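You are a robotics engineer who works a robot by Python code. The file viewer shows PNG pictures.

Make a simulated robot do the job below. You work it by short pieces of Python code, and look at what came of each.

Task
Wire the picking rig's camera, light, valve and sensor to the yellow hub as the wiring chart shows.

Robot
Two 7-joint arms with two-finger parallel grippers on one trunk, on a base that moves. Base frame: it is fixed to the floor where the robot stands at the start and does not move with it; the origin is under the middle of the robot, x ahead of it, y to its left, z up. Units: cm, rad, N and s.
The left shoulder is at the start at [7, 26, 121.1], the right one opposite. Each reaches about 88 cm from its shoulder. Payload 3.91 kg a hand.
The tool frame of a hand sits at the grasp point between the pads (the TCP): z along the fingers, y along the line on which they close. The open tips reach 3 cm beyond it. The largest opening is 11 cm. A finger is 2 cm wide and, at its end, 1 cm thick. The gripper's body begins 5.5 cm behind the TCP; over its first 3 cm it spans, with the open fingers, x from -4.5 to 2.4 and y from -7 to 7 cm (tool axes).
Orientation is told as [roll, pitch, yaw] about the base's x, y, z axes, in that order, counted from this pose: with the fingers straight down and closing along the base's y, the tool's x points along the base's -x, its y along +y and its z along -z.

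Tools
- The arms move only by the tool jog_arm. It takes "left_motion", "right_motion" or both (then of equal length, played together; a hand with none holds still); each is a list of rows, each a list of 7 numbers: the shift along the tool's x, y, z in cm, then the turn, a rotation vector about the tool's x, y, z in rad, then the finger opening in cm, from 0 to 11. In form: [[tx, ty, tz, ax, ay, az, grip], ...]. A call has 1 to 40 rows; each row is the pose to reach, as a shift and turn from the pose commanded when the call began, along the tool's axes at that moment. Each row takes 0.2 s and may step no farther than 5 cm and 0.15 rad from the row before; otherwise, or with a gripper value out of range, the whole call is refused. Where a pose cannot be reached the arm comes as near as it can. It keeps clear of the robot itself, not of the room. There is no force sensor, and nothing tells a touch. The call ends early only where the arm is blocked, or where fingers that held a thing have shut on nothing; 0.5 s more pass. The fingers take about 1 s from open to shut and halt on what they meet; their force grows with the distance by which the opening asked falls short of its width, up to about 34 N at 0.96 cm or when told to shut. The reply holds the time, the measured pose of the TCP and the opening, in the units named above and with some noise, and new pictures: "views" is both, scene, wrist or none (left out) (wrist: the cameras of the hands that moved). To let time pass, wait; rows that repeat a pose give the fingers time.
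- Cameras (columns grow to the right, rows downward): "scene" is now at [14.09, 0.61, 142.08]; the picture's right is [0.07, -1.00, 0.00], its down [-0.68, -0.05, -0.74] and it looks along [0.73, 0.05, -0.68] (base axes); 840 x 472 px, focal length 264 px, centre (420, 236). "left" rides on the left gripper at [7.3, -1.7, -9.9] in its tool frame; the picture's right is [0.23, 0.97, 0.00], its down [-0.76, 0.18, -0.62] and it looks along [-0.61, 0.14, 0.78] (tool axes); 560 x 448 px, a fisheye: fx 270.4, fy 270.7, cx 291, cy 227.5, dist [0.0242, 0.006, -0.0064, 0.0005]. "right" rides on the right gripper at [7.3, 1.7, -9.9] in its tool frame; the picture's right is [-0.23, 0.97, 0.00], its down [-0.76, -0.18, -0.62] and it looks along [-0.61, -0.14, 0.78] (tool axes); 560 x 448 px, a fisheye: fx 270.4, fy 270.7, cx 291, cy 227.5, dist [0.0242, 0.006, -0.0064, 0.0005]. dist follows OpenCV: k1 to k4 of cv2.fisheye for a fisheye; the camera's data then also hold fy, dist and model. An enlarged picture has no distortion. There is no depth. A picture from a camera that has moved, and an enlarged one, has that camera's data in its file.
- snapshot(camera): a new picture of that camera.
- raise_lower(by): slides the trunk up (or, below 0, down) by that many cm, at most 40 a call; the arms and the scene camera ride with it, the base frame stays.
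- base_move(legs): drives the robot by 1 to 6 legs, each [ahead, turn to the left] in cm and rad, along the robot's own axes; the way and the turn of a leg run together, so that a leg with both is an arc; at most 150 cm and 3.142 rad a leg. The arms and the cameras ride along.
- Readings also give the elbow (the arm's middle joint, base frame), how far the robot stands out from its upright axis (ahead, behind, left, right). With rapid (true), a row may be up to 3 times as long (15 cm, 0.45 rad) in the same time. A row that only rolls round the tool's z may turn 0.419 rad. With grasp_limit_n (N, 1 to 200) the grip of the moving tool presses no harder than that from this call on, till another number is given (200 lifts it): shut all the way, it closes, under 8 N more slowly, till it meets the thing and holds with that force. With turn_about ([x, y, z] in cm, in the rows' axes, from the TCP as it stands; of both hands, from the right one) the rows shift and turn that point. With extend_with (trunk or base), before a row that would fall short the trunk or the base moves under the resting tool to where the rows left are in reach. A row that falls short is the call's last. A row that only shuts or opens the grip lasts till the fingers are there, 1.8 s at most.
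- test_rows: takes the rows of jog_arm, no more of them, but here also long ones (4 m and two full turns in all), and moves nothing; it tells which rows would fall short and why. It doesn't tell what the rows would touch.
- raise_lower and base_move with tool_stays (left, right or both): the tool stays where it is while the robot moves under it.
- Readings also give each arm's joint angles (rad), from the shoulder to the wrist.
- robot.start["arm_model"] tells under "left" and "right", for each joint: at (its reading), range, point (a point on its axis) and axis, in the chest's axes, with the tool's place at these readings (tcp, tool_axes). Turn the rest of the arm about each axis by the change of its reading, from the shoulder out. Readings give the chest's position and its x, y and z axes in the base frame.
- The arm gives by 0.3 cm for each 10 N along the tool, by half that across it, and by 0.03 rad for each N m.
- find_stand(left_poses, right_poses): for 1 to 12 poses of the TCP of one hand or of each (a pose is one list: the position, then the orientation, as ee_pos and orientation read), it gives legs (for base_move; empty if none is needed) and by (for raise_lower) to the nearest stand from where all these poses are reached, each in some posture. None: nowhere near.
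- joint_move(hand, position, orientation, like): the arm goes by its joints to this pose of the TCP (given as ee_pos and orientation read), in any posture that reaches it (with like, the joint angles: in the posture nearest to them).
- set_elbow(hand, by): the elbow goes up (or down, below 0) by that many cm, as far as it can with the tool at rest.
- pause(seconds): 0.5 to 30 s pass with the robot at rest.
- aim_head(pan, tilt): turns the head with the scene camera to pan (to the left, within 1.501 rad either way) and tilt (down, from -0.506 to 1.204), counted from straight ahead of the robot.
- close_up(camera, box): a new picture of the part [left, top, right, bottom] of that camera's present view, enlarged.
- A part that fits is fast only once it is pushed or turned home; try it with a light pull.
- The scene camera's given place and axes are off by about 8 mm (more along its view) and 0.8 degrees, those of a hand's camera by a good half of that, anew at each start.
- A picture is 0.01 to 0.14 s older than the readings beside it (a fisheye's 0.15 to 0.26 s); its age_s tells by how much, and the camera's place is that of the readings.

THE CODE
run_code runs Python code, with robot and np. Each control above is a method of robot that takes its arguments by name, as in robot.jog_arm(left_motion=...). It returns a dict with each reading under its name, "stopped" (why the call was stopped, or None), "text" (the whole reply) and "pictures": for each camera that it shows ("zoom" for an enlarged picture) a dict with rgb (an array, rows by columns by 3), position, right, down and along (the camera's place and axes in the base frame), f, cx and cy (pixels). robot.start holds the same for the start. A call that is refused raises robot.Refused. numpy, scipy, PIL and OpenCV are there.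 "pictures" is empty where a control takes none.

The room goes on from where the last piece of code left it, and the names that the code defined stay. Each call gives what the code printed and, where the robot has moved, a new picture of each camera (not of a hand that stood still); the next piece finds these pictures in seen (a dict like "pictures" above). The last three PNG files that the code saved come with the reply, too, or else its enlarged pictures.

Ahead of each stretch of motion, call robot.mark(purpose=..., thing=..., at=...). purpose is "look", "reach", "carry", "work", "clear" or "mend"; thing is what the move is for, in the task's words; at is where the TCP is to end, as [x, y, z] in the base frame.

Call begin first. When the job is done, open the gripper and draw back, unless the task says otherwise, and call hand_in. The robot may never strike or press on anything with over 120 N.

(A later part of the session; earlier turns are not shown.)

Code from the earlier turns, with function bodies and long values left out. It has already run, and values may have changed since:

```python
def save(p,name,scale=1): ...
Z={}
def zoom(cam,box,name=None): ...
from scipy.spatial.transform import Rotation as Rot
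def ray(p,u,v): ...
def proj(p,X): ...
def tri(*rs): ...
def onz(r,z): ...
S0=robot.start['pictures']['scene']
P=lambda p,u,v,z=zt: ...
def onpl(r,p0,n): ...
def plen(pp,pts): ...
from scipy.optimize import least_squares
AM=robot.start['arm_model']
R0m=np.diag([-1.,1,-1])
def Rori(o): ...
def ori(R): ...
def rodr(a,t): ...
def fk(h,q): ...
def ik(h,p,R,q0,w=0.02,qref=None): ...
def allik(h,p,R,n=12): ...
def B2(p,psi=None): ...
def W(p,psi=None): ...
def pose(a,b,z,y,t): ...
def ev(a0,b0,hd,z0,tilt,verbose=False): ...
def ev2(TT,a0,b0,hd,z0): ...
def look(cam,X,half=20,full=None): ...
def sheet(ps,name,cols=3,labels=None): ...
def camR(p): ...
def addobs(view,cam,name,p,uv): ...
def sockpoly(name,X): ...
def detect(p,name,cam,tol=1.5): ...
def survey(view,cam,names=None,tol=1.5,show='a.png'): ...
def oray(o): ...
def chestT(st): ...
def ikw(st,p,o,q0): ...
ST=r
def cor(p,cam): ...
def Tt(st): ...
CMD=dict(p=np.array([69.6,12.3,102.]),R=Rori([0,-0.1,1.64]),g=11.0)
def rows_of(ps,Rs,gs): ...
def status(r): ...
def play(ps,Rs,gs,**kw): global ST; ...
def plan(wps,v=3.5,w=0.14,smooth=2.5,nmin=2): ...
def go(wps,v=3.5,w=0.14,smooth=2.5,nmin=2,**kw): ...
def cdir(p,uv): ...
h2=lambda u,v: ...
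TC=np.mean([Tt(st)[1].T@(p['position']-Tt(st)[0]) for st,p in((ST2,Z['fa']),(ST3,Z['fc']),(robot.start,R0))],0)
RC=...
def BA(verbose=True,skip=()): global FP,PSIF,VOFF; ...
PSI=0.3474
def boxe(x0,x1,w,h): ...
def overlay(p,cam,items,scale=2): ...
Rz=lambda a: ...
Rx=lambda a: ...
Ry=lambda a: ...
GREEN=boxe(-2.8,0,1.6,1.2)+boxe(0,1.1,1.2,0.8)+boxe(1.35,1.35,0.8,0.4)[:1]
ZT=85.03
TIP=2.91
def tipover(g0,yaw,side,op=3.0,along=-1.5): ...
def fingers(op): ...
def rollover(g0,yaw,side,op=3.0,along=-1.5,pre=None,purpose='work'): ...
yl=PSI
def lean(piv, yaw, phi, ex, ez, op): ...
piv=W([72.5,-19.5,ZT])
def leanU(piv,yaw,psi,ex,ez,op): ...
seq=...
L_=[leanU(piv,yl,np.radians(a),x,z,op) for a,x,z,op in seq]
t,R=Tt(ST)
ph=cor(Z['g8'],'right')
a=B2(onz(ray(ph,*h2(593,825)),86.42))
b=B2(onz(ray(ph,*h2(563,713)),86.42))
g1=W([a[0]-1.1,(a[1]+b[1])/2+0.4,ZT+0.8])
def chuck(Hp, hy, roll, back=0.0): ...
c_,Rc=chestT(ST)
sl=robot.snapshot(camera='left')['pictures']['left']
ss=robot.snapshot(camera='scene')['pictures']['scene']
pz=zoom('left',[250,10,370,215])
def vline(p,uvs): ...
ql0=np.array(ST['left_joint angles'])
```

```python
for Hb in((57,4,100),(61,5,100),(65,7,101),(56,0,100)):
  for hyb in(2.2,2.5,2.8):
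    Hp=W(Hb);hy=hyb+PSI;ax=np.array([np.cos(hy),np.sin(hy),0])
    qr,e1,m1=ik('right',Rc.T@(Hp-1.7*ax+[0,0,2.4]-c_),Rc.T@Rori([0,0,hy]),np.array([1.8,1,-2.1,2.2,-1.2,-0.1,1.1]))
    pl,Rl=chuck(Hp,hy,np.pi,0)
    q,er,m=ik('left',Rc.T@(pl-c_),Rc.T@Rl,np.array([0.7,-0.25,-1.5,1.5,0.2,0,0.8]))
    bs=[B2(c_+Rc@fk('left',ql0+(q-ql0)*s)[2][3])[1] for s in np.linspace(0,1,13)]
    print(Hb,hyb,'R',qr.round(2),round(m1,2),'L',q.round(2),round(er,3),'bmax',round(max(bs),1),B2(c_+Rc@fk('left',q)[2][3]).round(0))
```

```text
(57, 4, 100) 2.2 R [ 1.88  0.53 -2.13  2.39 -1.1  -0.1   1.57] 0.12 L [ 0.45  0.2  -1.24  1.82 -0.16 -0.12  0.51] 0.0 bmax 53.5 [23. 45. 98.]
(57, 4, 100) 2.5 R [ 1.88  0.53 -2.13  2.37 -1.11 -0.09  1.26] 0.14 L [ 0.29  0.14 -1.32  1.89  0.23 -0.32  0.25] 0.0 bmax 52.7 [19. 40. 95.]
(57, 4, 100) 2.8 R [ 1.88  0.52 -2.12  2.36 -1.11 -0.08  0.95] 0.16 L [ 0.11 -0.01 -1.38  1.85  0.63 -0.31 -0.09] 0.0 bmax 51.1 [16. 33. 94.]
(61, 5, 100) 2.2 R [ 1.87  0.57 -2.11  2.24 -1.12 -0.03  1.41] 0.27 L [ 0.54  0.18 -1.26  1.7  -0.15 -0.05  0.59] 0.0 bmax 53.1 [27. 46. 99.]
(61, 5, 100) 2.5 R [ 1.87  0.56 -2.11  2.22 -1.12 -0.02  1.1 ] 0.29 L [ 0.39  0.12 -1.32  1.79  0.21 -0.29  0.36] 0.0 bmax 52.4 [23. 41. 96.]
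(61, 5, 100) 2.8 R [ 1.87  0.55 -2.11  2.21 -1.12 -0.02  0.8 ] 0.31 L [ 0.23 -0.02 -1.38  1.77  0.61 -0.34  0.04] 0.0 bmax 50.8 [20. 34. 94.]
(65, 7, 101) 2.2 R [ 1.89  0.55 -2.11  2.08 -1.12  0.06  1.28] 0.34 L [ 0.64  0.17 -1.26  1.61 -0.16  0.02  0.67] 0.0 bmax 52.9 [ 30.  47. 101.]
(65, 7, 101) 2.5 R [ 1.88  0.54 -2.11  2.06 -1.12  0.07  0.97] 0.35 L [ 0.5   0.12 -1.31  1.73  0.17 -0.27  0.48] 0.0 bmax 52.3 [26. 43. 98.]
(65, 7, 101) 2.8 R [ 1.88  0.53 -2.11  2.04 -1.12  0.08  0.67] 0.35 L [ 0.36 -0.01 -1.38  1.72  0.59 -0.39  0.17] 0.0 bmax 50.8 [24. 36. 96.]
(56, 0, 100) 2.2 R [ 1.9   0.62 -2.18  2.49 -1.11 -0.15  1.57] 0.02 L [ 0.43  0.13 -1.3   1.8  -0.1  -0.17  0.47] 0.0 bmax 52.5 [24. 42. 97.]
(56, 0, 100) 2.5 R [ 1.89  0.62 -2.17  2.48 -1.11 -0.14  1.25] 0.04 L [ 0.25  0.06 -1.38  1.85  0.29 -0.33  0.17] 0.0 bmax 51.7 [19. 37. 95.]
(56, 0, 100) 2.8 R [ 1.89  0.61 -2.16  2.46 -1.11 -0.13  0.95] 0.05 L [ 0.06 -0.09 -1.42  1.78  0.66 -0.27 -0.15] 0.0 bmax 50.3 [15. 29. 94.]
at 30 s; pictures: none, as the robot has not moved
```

```python
def plugR(hy,pitch): return Rz(hy)@Ry(-pitch)
def chuck(Hp,Rp,roll,back=0.0):
    ax=Rp[:,0];z=-ax;x=Rp[:,2];Rl=np.stack([x,np.cross(z,x),z],1)
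    return Hp+ax*(0.3+TIP+back),rodr(ax,roll)@Rl
def ikL(pl,Rl,q0,bt=45):
    rg=np.array(AM['left']['range']);rg2=rg+[[0.1,-0.1]];rg2[6]=[-7,7]
    def f(q):
        pp,RR,pts_=fk('left',q);eb=B2(c_+Rc@pts_[3])
        return np.r_[(c_+Rc@pp-pl)*0.1,Rot.from_matrix(Rc@RR@Rl.T).as_rotvec()*2,0.001*(eb[1]-bt)]
    s=least_squares(f,np.clip(q0,rg2[:,0]+1e-3,rg2[:,1]-1e-3),bounds=(rg2[:,0],rg2[:,1]),max_nfev=80);return s.x,np.linalg.norm(s.fun[:6])
for Hb in((60,5,104),(60,5,110),(63,8,107)):
  for hyb,pit in((1.9,0.5),(2.2,0.5),(1.9,0.75),(2.2,0.75),(1.5,0.5)):
    Hp=W(Hb);Rp=plugR(hyb+PSI,pit)
    qr,e1,m1=ik('right',Rc.T@(Hp+Rp@[-1.7,0,2.4]-c_),Rc.T@Rp@R0m,np.array([1.8,1,-2.1,2.2,-1.0,-0.1,1.1]))
    q,er=ikL(*chuck(Hp,Rp,0),np.array([2.1,-0.1,-2.2,1.6,-0.2,0,3]))
    bs=[B2(c_+Rc@fk('left',ql0+(q-ql0)*s)[2][3])[1] for s in np.linspace(0,1,13)]
    print(Hb,hyb,pit,'R',qr.round(2),round(e1,3),round(m1,2),'L',q.round(2),round(er,3),'bmax',round(max(bs),1),B2(c_+Rc@fk('left',q)[2][3]).round(0))
```

```text
(60, 5, 104) 1.9 0.5 R [ 1.59  1.06 -1.7   2.32 -0.99  0.03  1.36] 0.0 0.19 L [ 1.74 -0.07 -2.36  1.8   0.31 -0.1   4.77] 0.0 bmax 47.5 [ 46.  45. 135.]
(60, 5, 104) 2.2 0.5 R [ 1.64  0.99 -1.76  2.2  -1.02  0.22  1.05] 0.0 0.32 L [ 1.7  -0.07 -2.27  1.96  0.2  -0.54  4.87] 0.0 bmax 47.6 [ 46.  45. 134.]
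(60, 5, 104) 1.9 0.75 R [ 1.21  1.2  -1.39  2.26 -0.86  0.13  1.13] 0.0 0.25 L [ 1.73 -0.06 -2.05  1.79 -0.25 -0.06  4.84] 0.0 bmax 47.4 [ 46.  45. 136.]
(60, 5, 104) 2.2 0.75 R [ 1.39  1.1  -1.56  2.1  -0.93  0.37  0.87] 0.0 0.42 L [ 1.65 -0.06 -1.91  1.91 -0.47 -0.43  5.09] 0.0 bmax 47.6 [ 46.  45. 133.]
(60, 5, 104) 1.5 0.5 R [ 1.64  1.05 -1.78  2.49 -0.97 -0.26  1.85] 0.0 0.03 L [ 1.65 -0.07 -2.24  1.5   0.16  0.5   4.58] 0.0 bmax 47.7 [ 46.  45. 132.]
(60, 5, 110) 1.9 0.5 R [ 1.81  1.06 -1.73  2.36 -1.02  0.18  1.48] 0.0 0.15 L [ 1.89 -0.06 -2.32  1.87  0.29 -0.09  4.88] 0.0 bmax 47.1 [ 45.  45. 141.]
(60, 5, 110) 2.2 0.5 R [ 1.83  1.   -1.78  2.23 -1.04  0.35  1.14] 0.0 0.28 L [ 1.85 -0.05 -2.2   2.03  0.11 -0.53  5.03] 0.0 bmax 47.2 [ 45.  45. 140.]
(60, 5, 110) 1.9 0.75 R [ 1.45  1.22 -1.45  2.32 -0.9   0.23  1.28] 0.0 0.19 L [ 1.25 -0.04 -1.14  1.75 -1.21 -0.24  4.6 ] 0.0 bmax 48.6 [ 44.  45. 120.]
(60, 5, 110) 2.2 0.75 R [ 1.58  1.12 -1.59  2.15 -0.95  0.47  0.99] 0.0 0.36 L [ 1.33 -0.04 -1.28  1.91 -1.15 -0.5   5.02] 0.0 bmax 48.4 [ 45.  45. 123.]
(60, 5, 110) 1.5 0.5 R [ 2.35  0.85 -2.56  2.51 -0.51 -0.14  1.9 ] 0.01 0.0 L [ 1.17 -0.03 -1.09  1.44 -1.17  0.24  4.  ] 0.0 bmax 48.9 [ 44.  45. 118.]
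(63, 8, 107) 1.9 0.5 R [ 1.7   0.97 -1.72  2.21 -1.    0.13  1.39] 0.0 0.3 L [ 1.85 -0.07 -2.45  1.74  0.41  0.01  4.87] 0.0 bmax 47.2 [ 45.  45. 139.]
(63, 8, 107) 2.2 0.5 R [ 1.74  0.9  -1.79  2.07 -1.01  0.32  1.06] 0.0 0.44 L [ 1.84 -0.07 -2.37  1.92  0.29 -0.42  4.98] 0.0 bmax 47.2 [ 45.  45. 139.]
(63, 8, 107) 1.9 0.75 R [ 1.38  1.11 -1.46  2.17 -0.88  0.19  1.2 ] 0.0 0.34 L [ 1.87 -0.05 -2.17  1.73 -0.1   0.09  4.91] 0.0 bmax 47.2 [ 45.  45. 140.]
(63, 8, 107) 2.2 0.75 R [ 1.52  1.01 -1.62  1.99 -0.93  0.45  0.91] 0.0 0.52 L [ 1.85 -0.05 -2.07  1.87 -0.27 -0.27  5.15] 0.0 bmax 47.2 [ 45.  45. 140.]
(63, 8, 107) 1.5 0.5 R [ 1.73  0.97 -1.76  2.38 -0.99 -0.15  1.88] 0.0 0.13 L [ 1.73 -0.07 -2.33  1.41  0.31  0.62  4.7 ] 0.0 bmax 47.5 [ 46.  45. 135.]
at 30 s; pictures: none, as the robot has not moved
```

```python
HP=W((58,0,102));RP=plugR(2.2+PSI,0.5)
for bt in(40,43,46,60):
    q,er=ikL(*chuck(HP,RP,np.pi),np.array([1.7,-0.1,-2.2,1.8,0.2,-0.3,1.6]),bt)
    bs=[B2(c_+Rc@fk('left',ql0+(q-ql0)*s)[2][3])[1] for s in np.linspace(0,1,13)]
    print(bt,q.round(2),round(er,3),round(max(bs),1),B2(c_+Rc@fk('left',q)[2][3]).round(0))
    if bt==43: QL=q
print(ik('right',Rc.T@(HP+RP@[-1.7,0,2.4]-c_),Rc.T@RP@R0m,np.array([1.8,1,-2.1,2.2,-1.0,-0.1,1.1])))
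Rq=Rz(PSI+0.025);c=g1+Rq@[-1.7,0,0];c[2]=ZT+TIP+0.35
robot.mark(purpose='reach',thing='green lead',at=[float(x) for x in c])
p0=CMD['p'];up=np.array([0,0,1.]);Rn=Rq@R0m;cu=c.copy();cu[2]=p0[2]+0.35
play([p0+0.45*up,(p0+0.5*up+cu)/2,cu,(cu+c)/2,c,c,c],[Rn]*7,[2.8,2.8,2.8,2.8,2.3,2.3,0],grasp_limit_n=20)
t,R=Tt(ST);Z['g9']=look('right',t+R@[-0.5,0,3],70)
PIN=(R.T@(g1-t),R.T@Rq);print(PIN)
sheet([overlay(Z['g9'],'right',[(GREEN,t+R@(PIN[0]*[1,0,1]),R@R0m@Rx(np.pi/2),(255,255,0))])],'a.png')
assert 1.0<ST['right_gripper_width']<1.35
def hand_for(Xp,Rp,off):
    Rh=Rp@R0m;return Xp-Rh@off,Rh
OFF=PIN[0]*[1,0,1]
pt_,Rt_=hand_for(HP-RP[:,0]*6,RP,OFF)
robot.mark(purpose='carry',thing='green lead: to the left hand, to turn its plug',at=[float(x) for x in hand_for(HP,RP,OFF)[0]])
go([(c+W([-1,1,4.5]),Rori([0,-0.05,PSI+0.3]),0),(pt_,Rt_,0)],v=2.5)
```

```text
40 [ 1.65 -0.21 -2.28  1.93  0.21 -0.66  1.76] 0.0 47.0 [ 47.  40. 132.]
43 [ 1.52 -0.12 -2.13  1.93  0.05 -0.65  1.66] 0.0 47.5 [ 47.  43. 128.]
46 [ 1.25 -0.   -1.81  1.93 -0.24 -0.66  1.46] 0.0 49.6 [ 44.  46. 119.]
60 [ 1.18  0.02 -1.72  1.93 -0.32 -0.67  1.41] 0.0 50.0 [ 43.  46. 116.]
(array([ 1.554,  1.141, -1.727,  2.282, -1.039,  0.177,  0.959]), np.float64(0.00019273225958929002), np.float64(0.231713964285313))
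stopped None | t 31.9 | bench tcp [ 72.486 -20.662  88.15 ] ori [-0.001 -0.002  0.023] | err [-0.072 -0.011 -0.14 ] [-1.  -2.  -2.4] | grip 1.23 | q [1.389, 1.192, -1.948, 1.763, -1.045, -0.168, 2.531] chest [11.48, 11.56, 131.11]
(array([-1.768,  0.016,  2.324]), array([[-1.   ,  0.002, -0.002],
       [ 0.002,  1.   , -0.001],
       [ 0.002, -0.001, -1.   ]]))
stopped None | t 36.0 | bench tcp [ 62.561  -6.423 100.28 ] ori [-0.002 -0.504  2.2  ] | err [-0.107 -0.01  -0.035] [ 4.3  0.9 -1.4] | grip 1.23 | q [1.567, 1.222, -1.855, 2.14, -0.995, 0.223, 0.724] chest [11.62, 11.7, 131.16]
at 36 s; pictures: scene, right, a.png
```

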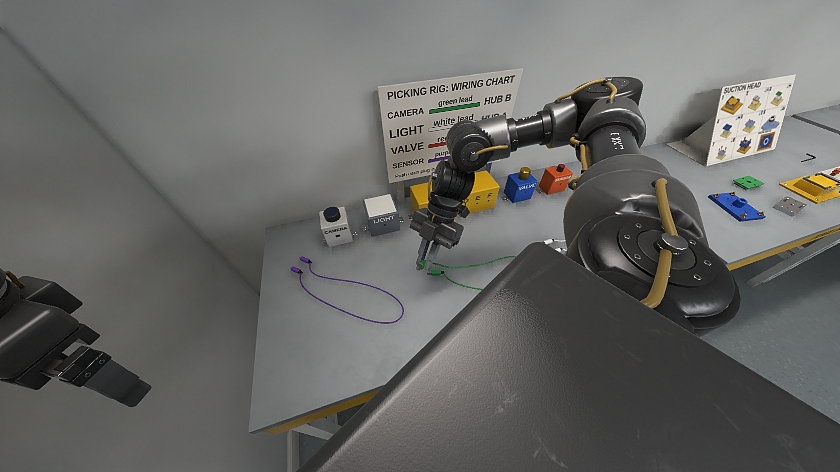

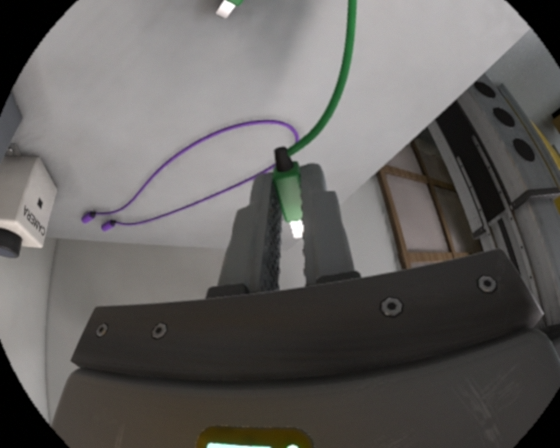

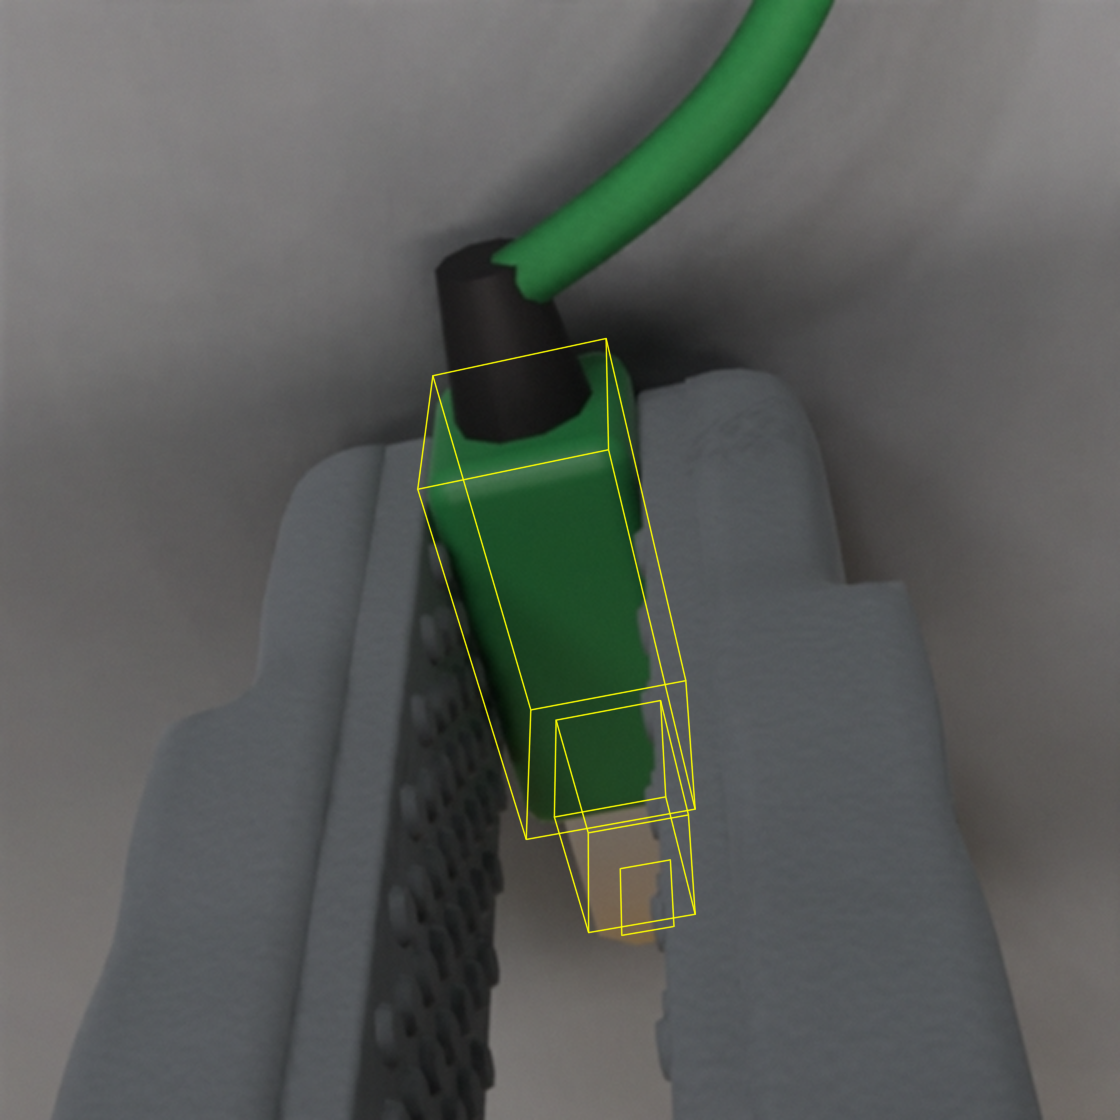

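```python
QL,er=ikL(*chuck(HP,RP,np.pi),np.array([1.7,-0.1,-2.2,1.8,0.2,-0.3,1.6]),41.5)
t,R=Tt(ST)
dm=[]
for s in np.linspace(0,1,11):
    pp,RR,pts_=fk('left',ql0+(QL-ql0)*s);tip=c_+Rc@(pp+RR[:,2]*3);dm.append((R.T@(tip-t)).round(1))
print(np.array(dm))
assert max(d[0] for d in dm)<-7
pl,Rl=chuck(HP,RP,np.pi)
robot.mark(purpose='reach',thing='green lead: the blade of its plug',at=[float(x) for x in pl])
r=robot.joint_move(hand='left',position=[float(x) for x in pl],orientation=[float(x) for x in ori(Rl)],like=[float(x) for x in QL]);print(r['text']);ST=r
CL=dict(p=pl,R=Rl,g=11.)
def Tl(st): return np.array(st['left_ee_pos']),Rori(st['left_orientation'])
print(B2(r['left_elbow']),Tl(r)[0]-pl,Rot.from_matrix(Tl(r)[1]@Rl.T).as_rotvec())
save(look('scene',HP,60),'a.png',1.5)
```

```text
[[-50.9 -11.    5.4]
 [-45.3 -11.6   6.4]
 [-39.8 -11.4   7.1]
 [-34.3 -10.7   7.4]
 [-29.1  -9.4   7.4]
 [-24.3  -7.8   7.1]
 [-19.9  -6.1   6.3]
 [-16.1  -4.3   5.4]
 [-12.8  -2.7   4.3]
 [-10.1  -1.3   3.2]
 [ -7.9  -0.1   2.3]]
time_s: 38.6
left_ee_pos: [52.21, 21.32, 103.55]
left_orientation: [0.0, -1.071, -0.593]
left_gripper_width: 11.02
left_joint angles: [1.529, -0.122, -2.133, 1.93, 0.056, -0.649, 1.665]
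left_elbow: [29.09, 56.19, 128.1]
right_ee_pos: [61.03, 15.24, 100.26]
right_orientation: [-0.002, -0.504, 2.545]
right_gripper_width: 1.23
right_joint angles: [1.569, 1.223, -1.855, 2.142, -0.997, 0.225, 0.728]
right_elbow: [70.62, -14.99, 130.03]
trunk travel left (down, up): [-82.1, 11.9]
robot x, y, heading: [11.8, 11.67, 0.79]
stands out: [51.0, 28.4, 32.3, 68.0]
chest position: [11.58, 11.63, 131.06]
chest axes: [[0.7041, 0.7101, -0.0002], [-0.7101, 0.7041, 0.0002], [0.0003, 0.0, 1.0]]
head pan, tilt: [-0.75, 0.85]
[ 46.482  42.929 128.1  ] [ 0.009 -0.003  0.011] [-0.    -0.     0.001]
at 39 s; pictures: scene, left, a.png
```

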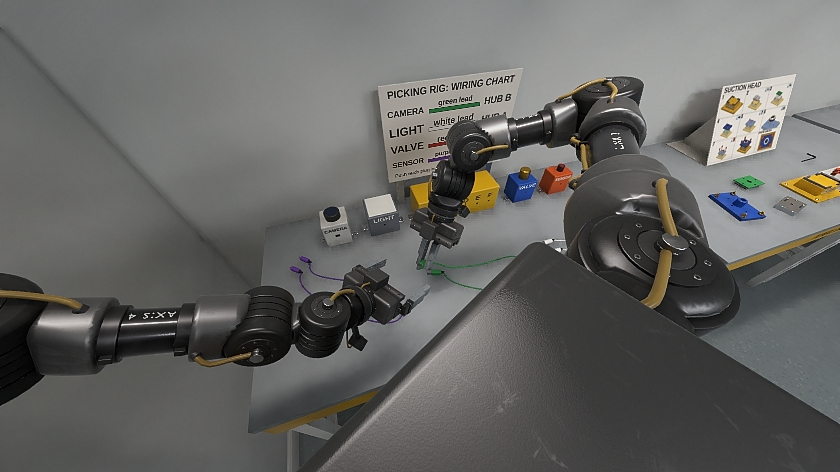

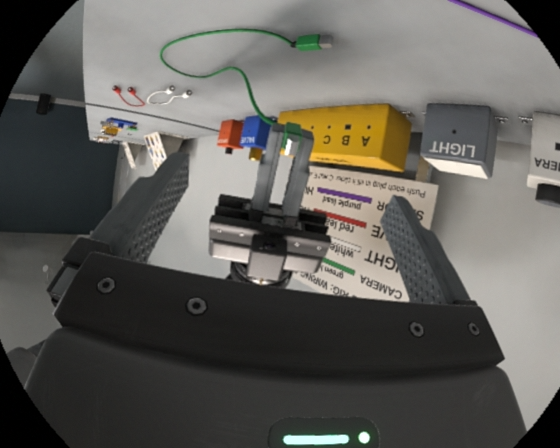

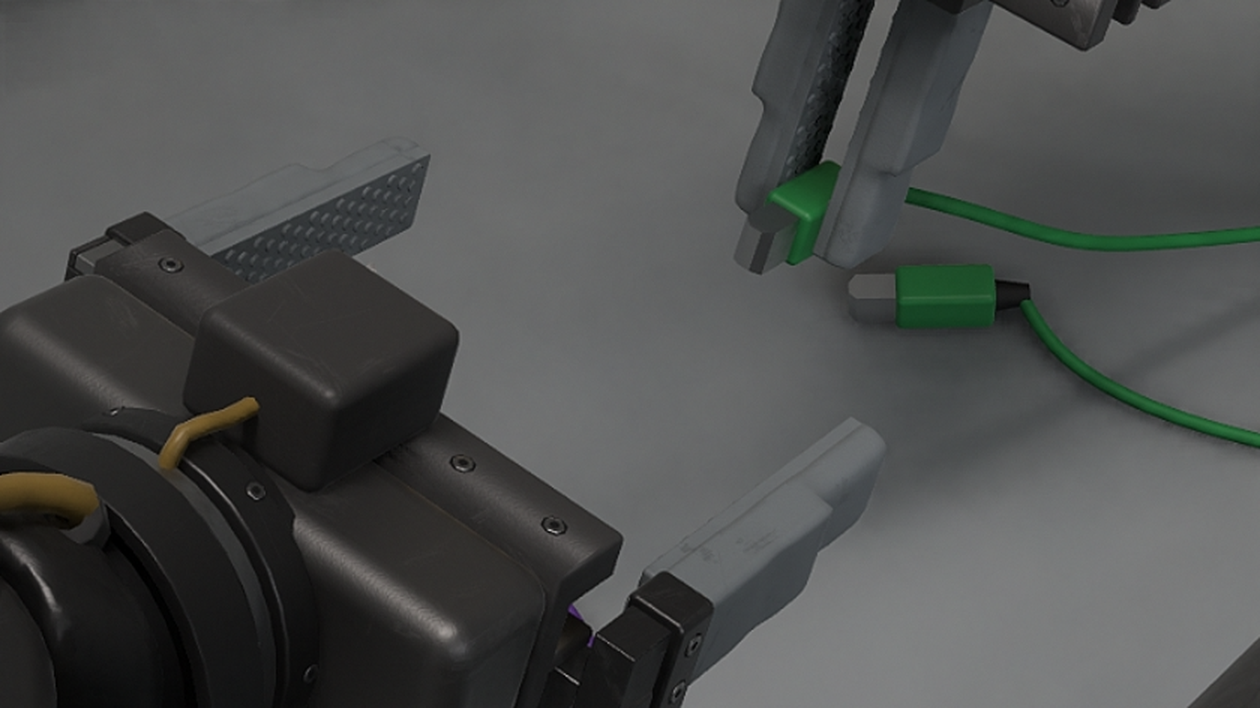

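```python
def rows_l(ps,Rs,gs):
    return [[float(x) for x in np.r_[CL['R'].T@(p-CL['p']),Rot.from_matrix(CL['R'].T@R_).as_rotvec(),g]] for p,R_,g in zip(ps,Rs,gs)]
def play2(Lp=None,Rp=None,**kw):
    global ST
    a={}
    if Lp: a['left_motion']=rows_l(*Lp)
    if Rp: a['right_motion']=rows_of(*Rp)
    r=robot.jog_arm(**a,**kw);ST=r
    if Lp: CL.update(p=np.array(Lp[0][-1]),R=np.array(Lp[1][-1]),g=Lp[2][-1])
    if Rp: CMD.update(p=np.array(Rp[0][-1]),R=np.array(Rp[1][-1]),g=Rp[2][-1])
    status(r);tl,Rl_=Tl(r)
    print('  left err (tool)',Rl_.T@(tl-CL['p']),(Rot.from_matrix(CL['R'].T@Rl_).as_rotvec()*1e3).round(1),'grip',r['left_gripper_width'],'elbow',B2(r['left_elbow']).round(1),r['left_joint angles'])
    if r['stopped']: print(r['text']);raise RuntimeError('stopped')
    return r
print(survey('v8','right',show=None))
pt_,Rt_=hand_for(HP,RP,OFF)
Rr=plan([(pt_,Rt_,0)],v=1.6);N=len(Rr[0])
robot.mark(purpose='carry',thing='green lead: blade into the left hand',at=[float(x) for x in pt_])
play2(([CL['p']]*N,[CL['R']]*N,[float(max(2.2,11-2.2*(i+1))) for i in range(N)]),Rr)
t,R=Tt(ST);tl,Rl_=Tl(ST);print('plug in left tool',Rl_.T@(t+R@OFF-tl))
it=[(GREEN,t+R@OFF,R@R0m@Rx(np.pi/2),(255,255,0)),(fingers(ST['left_gripper_width']),tl,Rl_,(0,255,255))]
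sheet([overlay(look('right',HP,60),'right',it,1.5),overlay(look('left',HP,60),'left',[],1.5)],'a.png')
sheet([overlay(look('scene',HP,35),'scene',it,1.5)],'b.png')
```

```text
['cam 0.10']
stopped None | t 40.3 | bench tcp [ 59.562  -2.221 103.04 ] ori [-0.002 -0.504  2.2  ] | err [-0.007 -0.066 -0.151] [ 4.3  0.9 -1.4] | grip 1.23 | q [1.628, 1.141, -1.834, 2.286, -0.984, 0.173, 0.958] chest [11.59, 11.64, 131.06]
  left err (tool) [-0.029 -0.051 -0.033] [-1.8  1.8 -1.5] grip 2.24 elbow [ 46.5  42.9 128.1] [1.529, -0.122, -2.131, 1.932, 0.054, -0.651, 1.667]
plug in left tool [0.125 0.006 3.35 ]
at 40 s; pictures: scene, right, left, a.png, b.png
```

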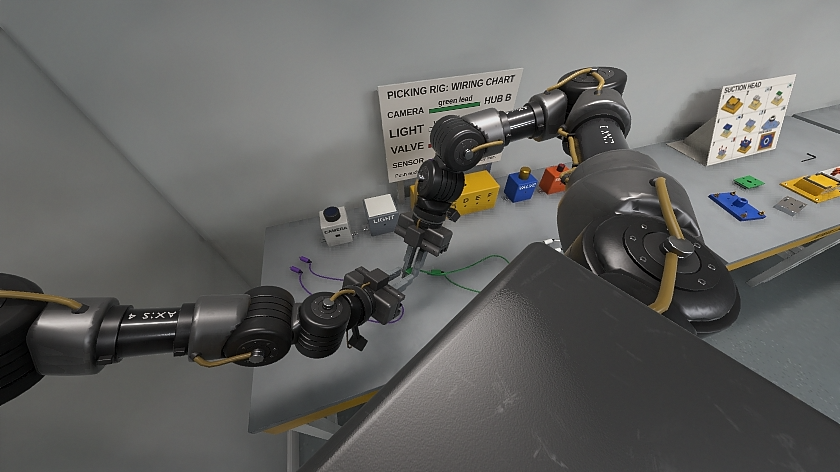

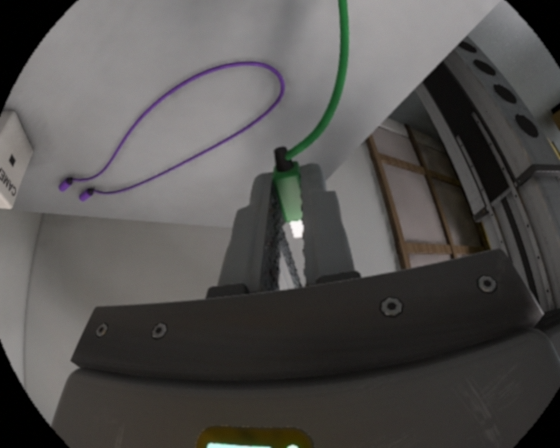

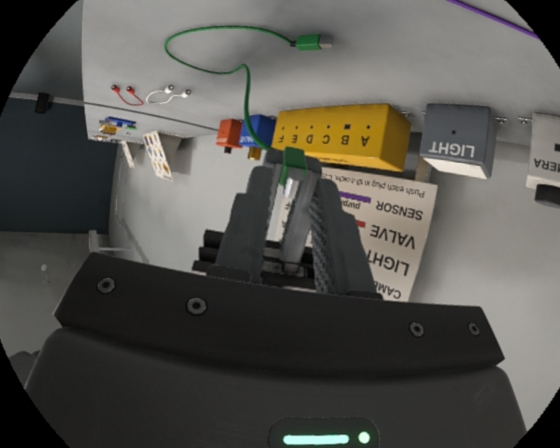

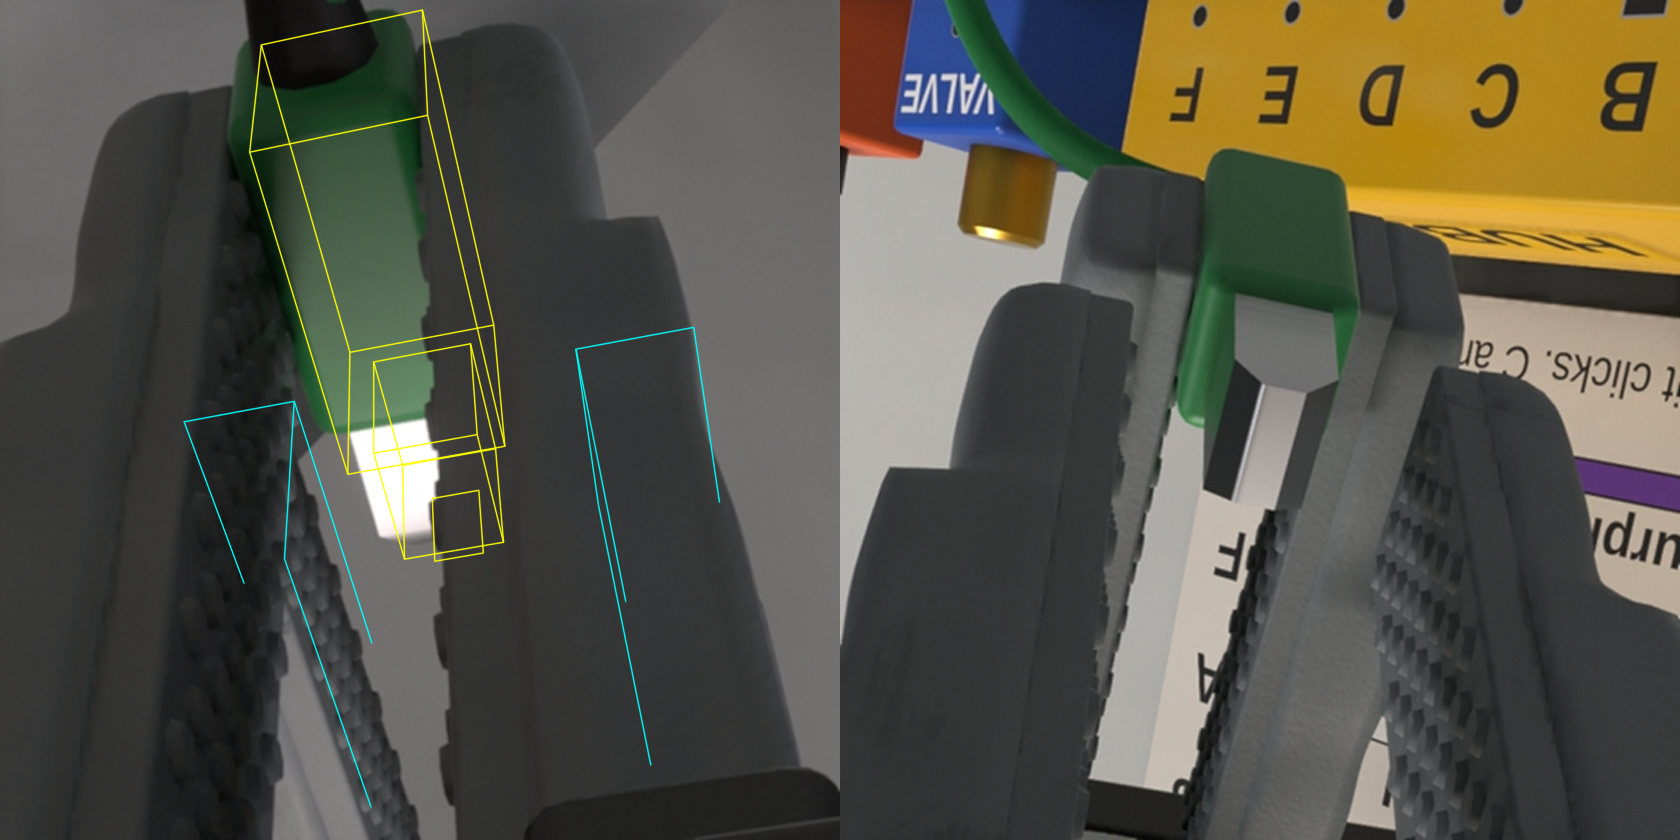

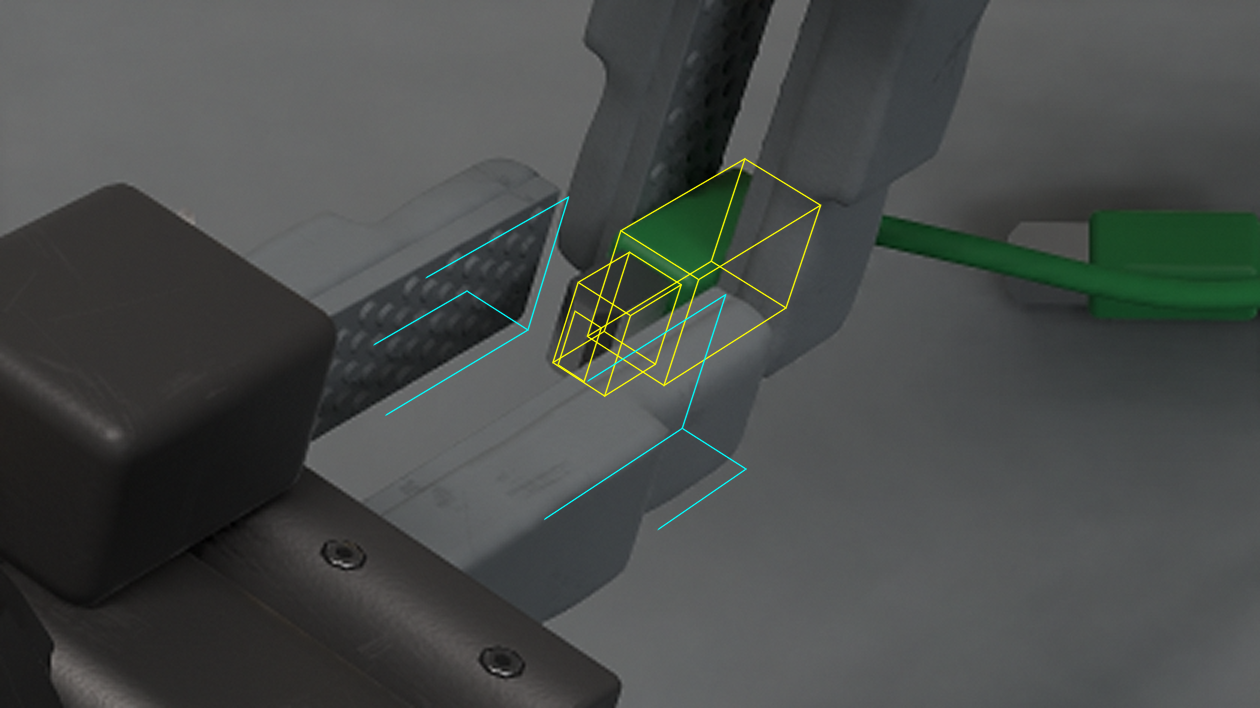

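```python
def toolof(p):
    R=camR(p)@RC.T;return np.array(p['position'])-R@TC,R
print(survey('v9','right',show=None))
def left_take(dp):
    robot.mark(purpose='reach',thing='green lead: the blade of its plug',at=[float(x) for x in CL['p']])
    play2(([CL['p']]*2,[CL['R']]*2,[1.6,0]),([CMD['p']+dp]*2,[CMD['R']]*2,[0,0]),grasp_limit_n=20)
    assert 0.5<ST['left_gripper_width']<0.95
def left_turn():
    robot.mark(purpose='work',thing='green lead: turn its plug a quarter',at=[float(x) for x in CL['p']])
    angs=[0,0,0.12,0.45,0.82,1.18,1.46,np.pi/2];N=len(angs)
    play2(([CL['p']]*N,[CL['R']@Rz(a) for a in angs],[0]*N),([CMD['p']]*N,[CMD['R']]*N,[3.0]*N))
left_take(RP[:,0]*0.25);left_turn()
p=look('right',HP,75);t,R=toolof(p);tl,Rl_=Tl(ST);Z['g10']=p
print('left axis point in right tool',R.T@(tl+Rl_@[0.1,0,3.15]-t))
it=[(GREEN,tl+Rl_@[0.1,0,3.15],R@R0m,(255,255,0))]
sheet([overlay(p,'right',it,1.5),overlay(look('left',HP,75),'left',[],1.5)],'a.png')
sheet([overlay(look('scene',HP,35),'scene',[],1.5)],'b.png')
```

```text
['cam 0.08']
stopped None | t 41.6 | bench tcp [ 59.461  -2.089 103.24 ] ori [-0.002 -0.504  2.198] | err [ 0.021 -0.111 -0.071] [ 4.3  0.9 -3.4] | grip 1.23 | q [1.627, 1.14, -1.833, 2.29, -0.984, 0.169, 0.965] chest [11.58, 11.62, 131.06]
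  left err (tool) [ 0.088 -0.042  0.066] [ 0.2  1.8 -1.5] grip 0.68 elbow [ 46.6  42.9 127.9] [1.527, -0.12, -2.131, 1.93, 0.054, -0.648, 1.665]
stopped None | t 43.9 | bench tcp [ 59.43   -2.056 103.24 ] ori [-0.002 -0.503  2.204] | err [-0.009 -0.078 -0.071] [3.5 0.4 2.6] | grip 3.03 | q [1.623, 1.136, -1.833, 2.286, -0.984, 0.171, 0.956] chest [11.5, 11.69, 131.25]
  left err (tool) [ 0.03  -0.045  0.083] [ 3.8  0.9 -0.5] grip 0.68 elbow [ 46.7  42.7 128.1] [1.529, -0.126, -2.133, 1.927, 0.049, -0.649, 0.099]
left axis point in right tool [-1.585 -0.098  2.347]
at 44 s; pictures: scene, right, left, a.png, b.png
```

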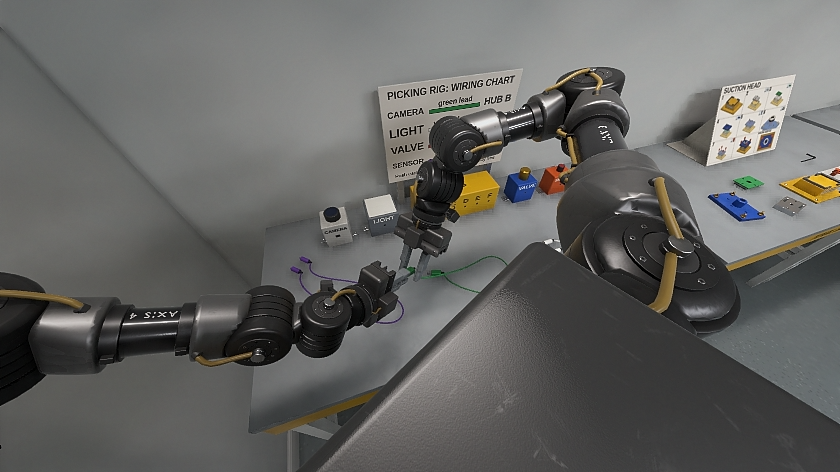

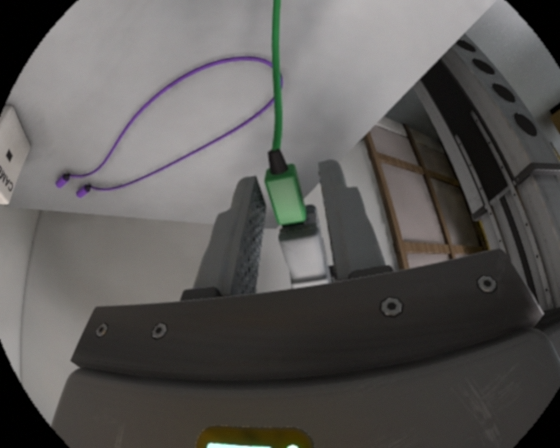

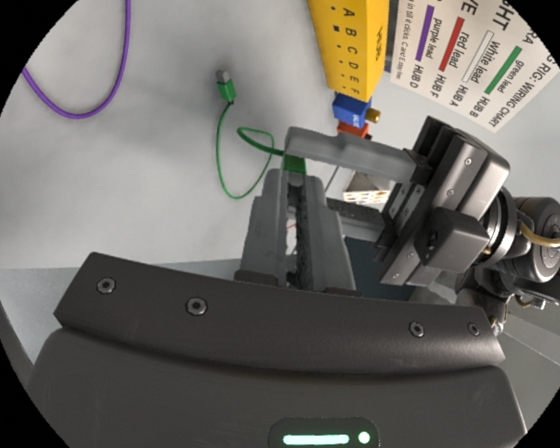

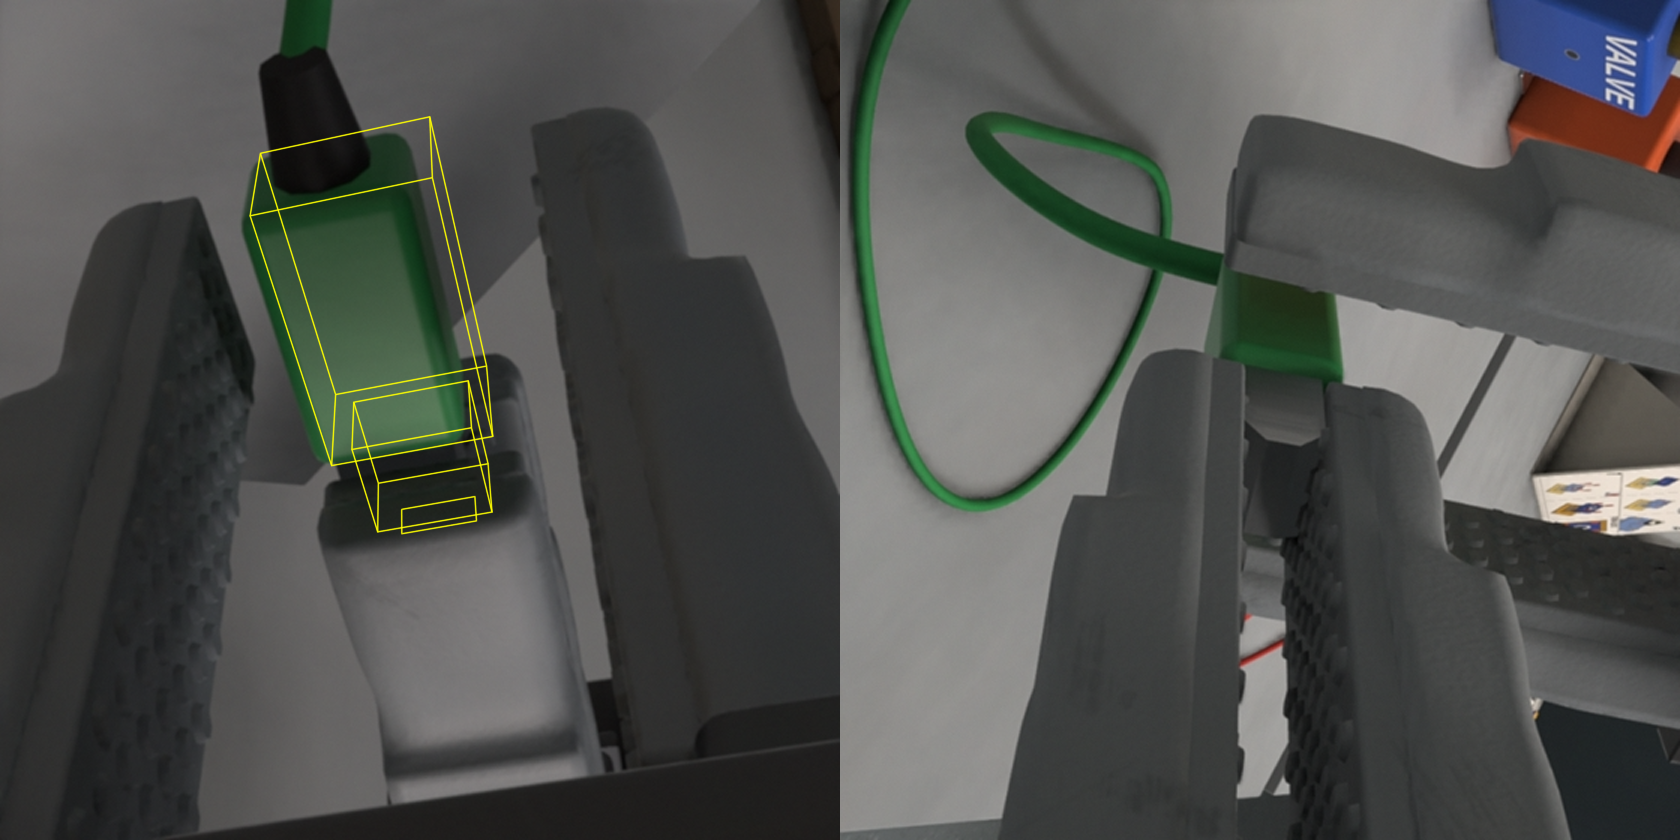

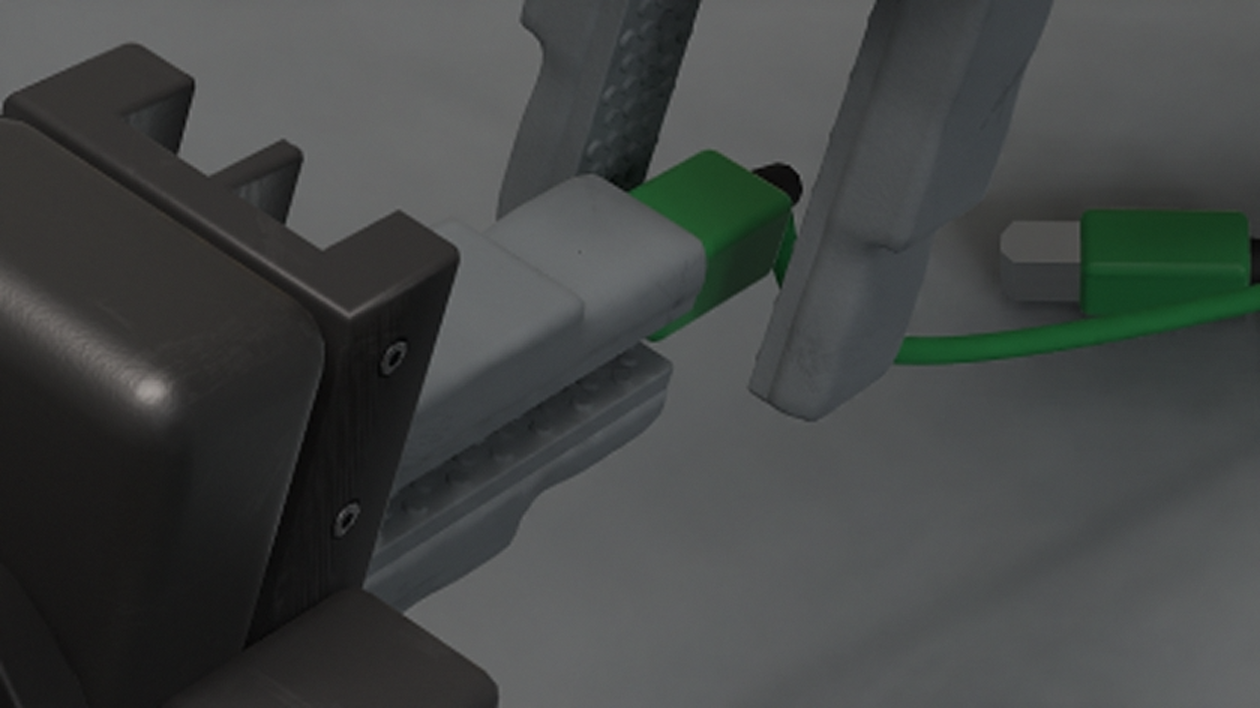

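```python
def right_take(dloc,Rn=None):
    pn=CMD['p']+CMD['R']@np.array(dloc,float);Rn=CMD['R'] if Rn is None else Rn
    robot.mark(purpose='reach',thing='green lead: its turned plug',at=[float(x) for x in pn])
    play([pn]*2,[Rn]*2,[2.3,0],grasp_limit_n=200)
    assert 1.3<ST['right_gripper_width']<1.75
    robot.mark(purpose='clear',thing='green lead: left hand lets go',at=[float(x) for x in CL['p']])
    play2(([CL['p']],[CL['R']],[2.6]))
right_take([0.12,-0.22,0.0])
p=look('right',HP,75);t,R=toolof(p);tl,Rl_=Tl(ST);Z['g11']=p
OFF=R.T@(tl+Rl_@[0.1,0,3.15]-t);print('left axis point in right tool',OFF);OFF[1]=0
it=[(GREEN,t+R@OFF,R@R0m,(255,255,0))]
Z['g11l']=look('left',HP,75);Z['g11s']=look('scene',HP,35)
sheet([overlay(p,'right',it,2)],'a.png');sheet([overlay(Z['g11l'],'left',[],2)],'b.png')
sheet([overlay(Z['g11s'],'scene',it+[(fingers(1.55),t,R,(0,255,255))],1.5)],'c.png')
```

```text
stopped None | t 44.6 | bench tcp [ 59.639  -1.919 103.12 ] ori [-0.005 -0.504  2.205] | err [-0.04   0.014 -0.134] [ 5.8 -1.2  2.2] | grip 1.39 | q [1.623, 1.133, -1.833, 2.278, -0.984, 0.173, 0.953] chest [11.51, 11.68, 131.24]
stopped None | t 45.4 | bench tcp [ 59.616  -1.985 103.08 ] ori [ 0.    -0.502  2.205] | err [-0.064 -0.052 -0.174] [1.6 1.2 4.6] | grip 1.39 | q [1.623, 1.133, -1.833, 2.278, -0.984, 0.175, 0.951] chest [11.51, 11.69, 131.25]
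  left err (tool) [ 0.016 -0.037  0.034] [-1.2 -1.3  1.8] grip 2.58 elbow [ 46.4  42.7 127.9] [1.525, -0.122, -2.135, 1.93, 0.061, -0.649, 0.089]
left axis point in right tool [-1.694  0.005  2.382]
at 45 s; pictures: scene, right, left, a.png, b.png, c.png
```

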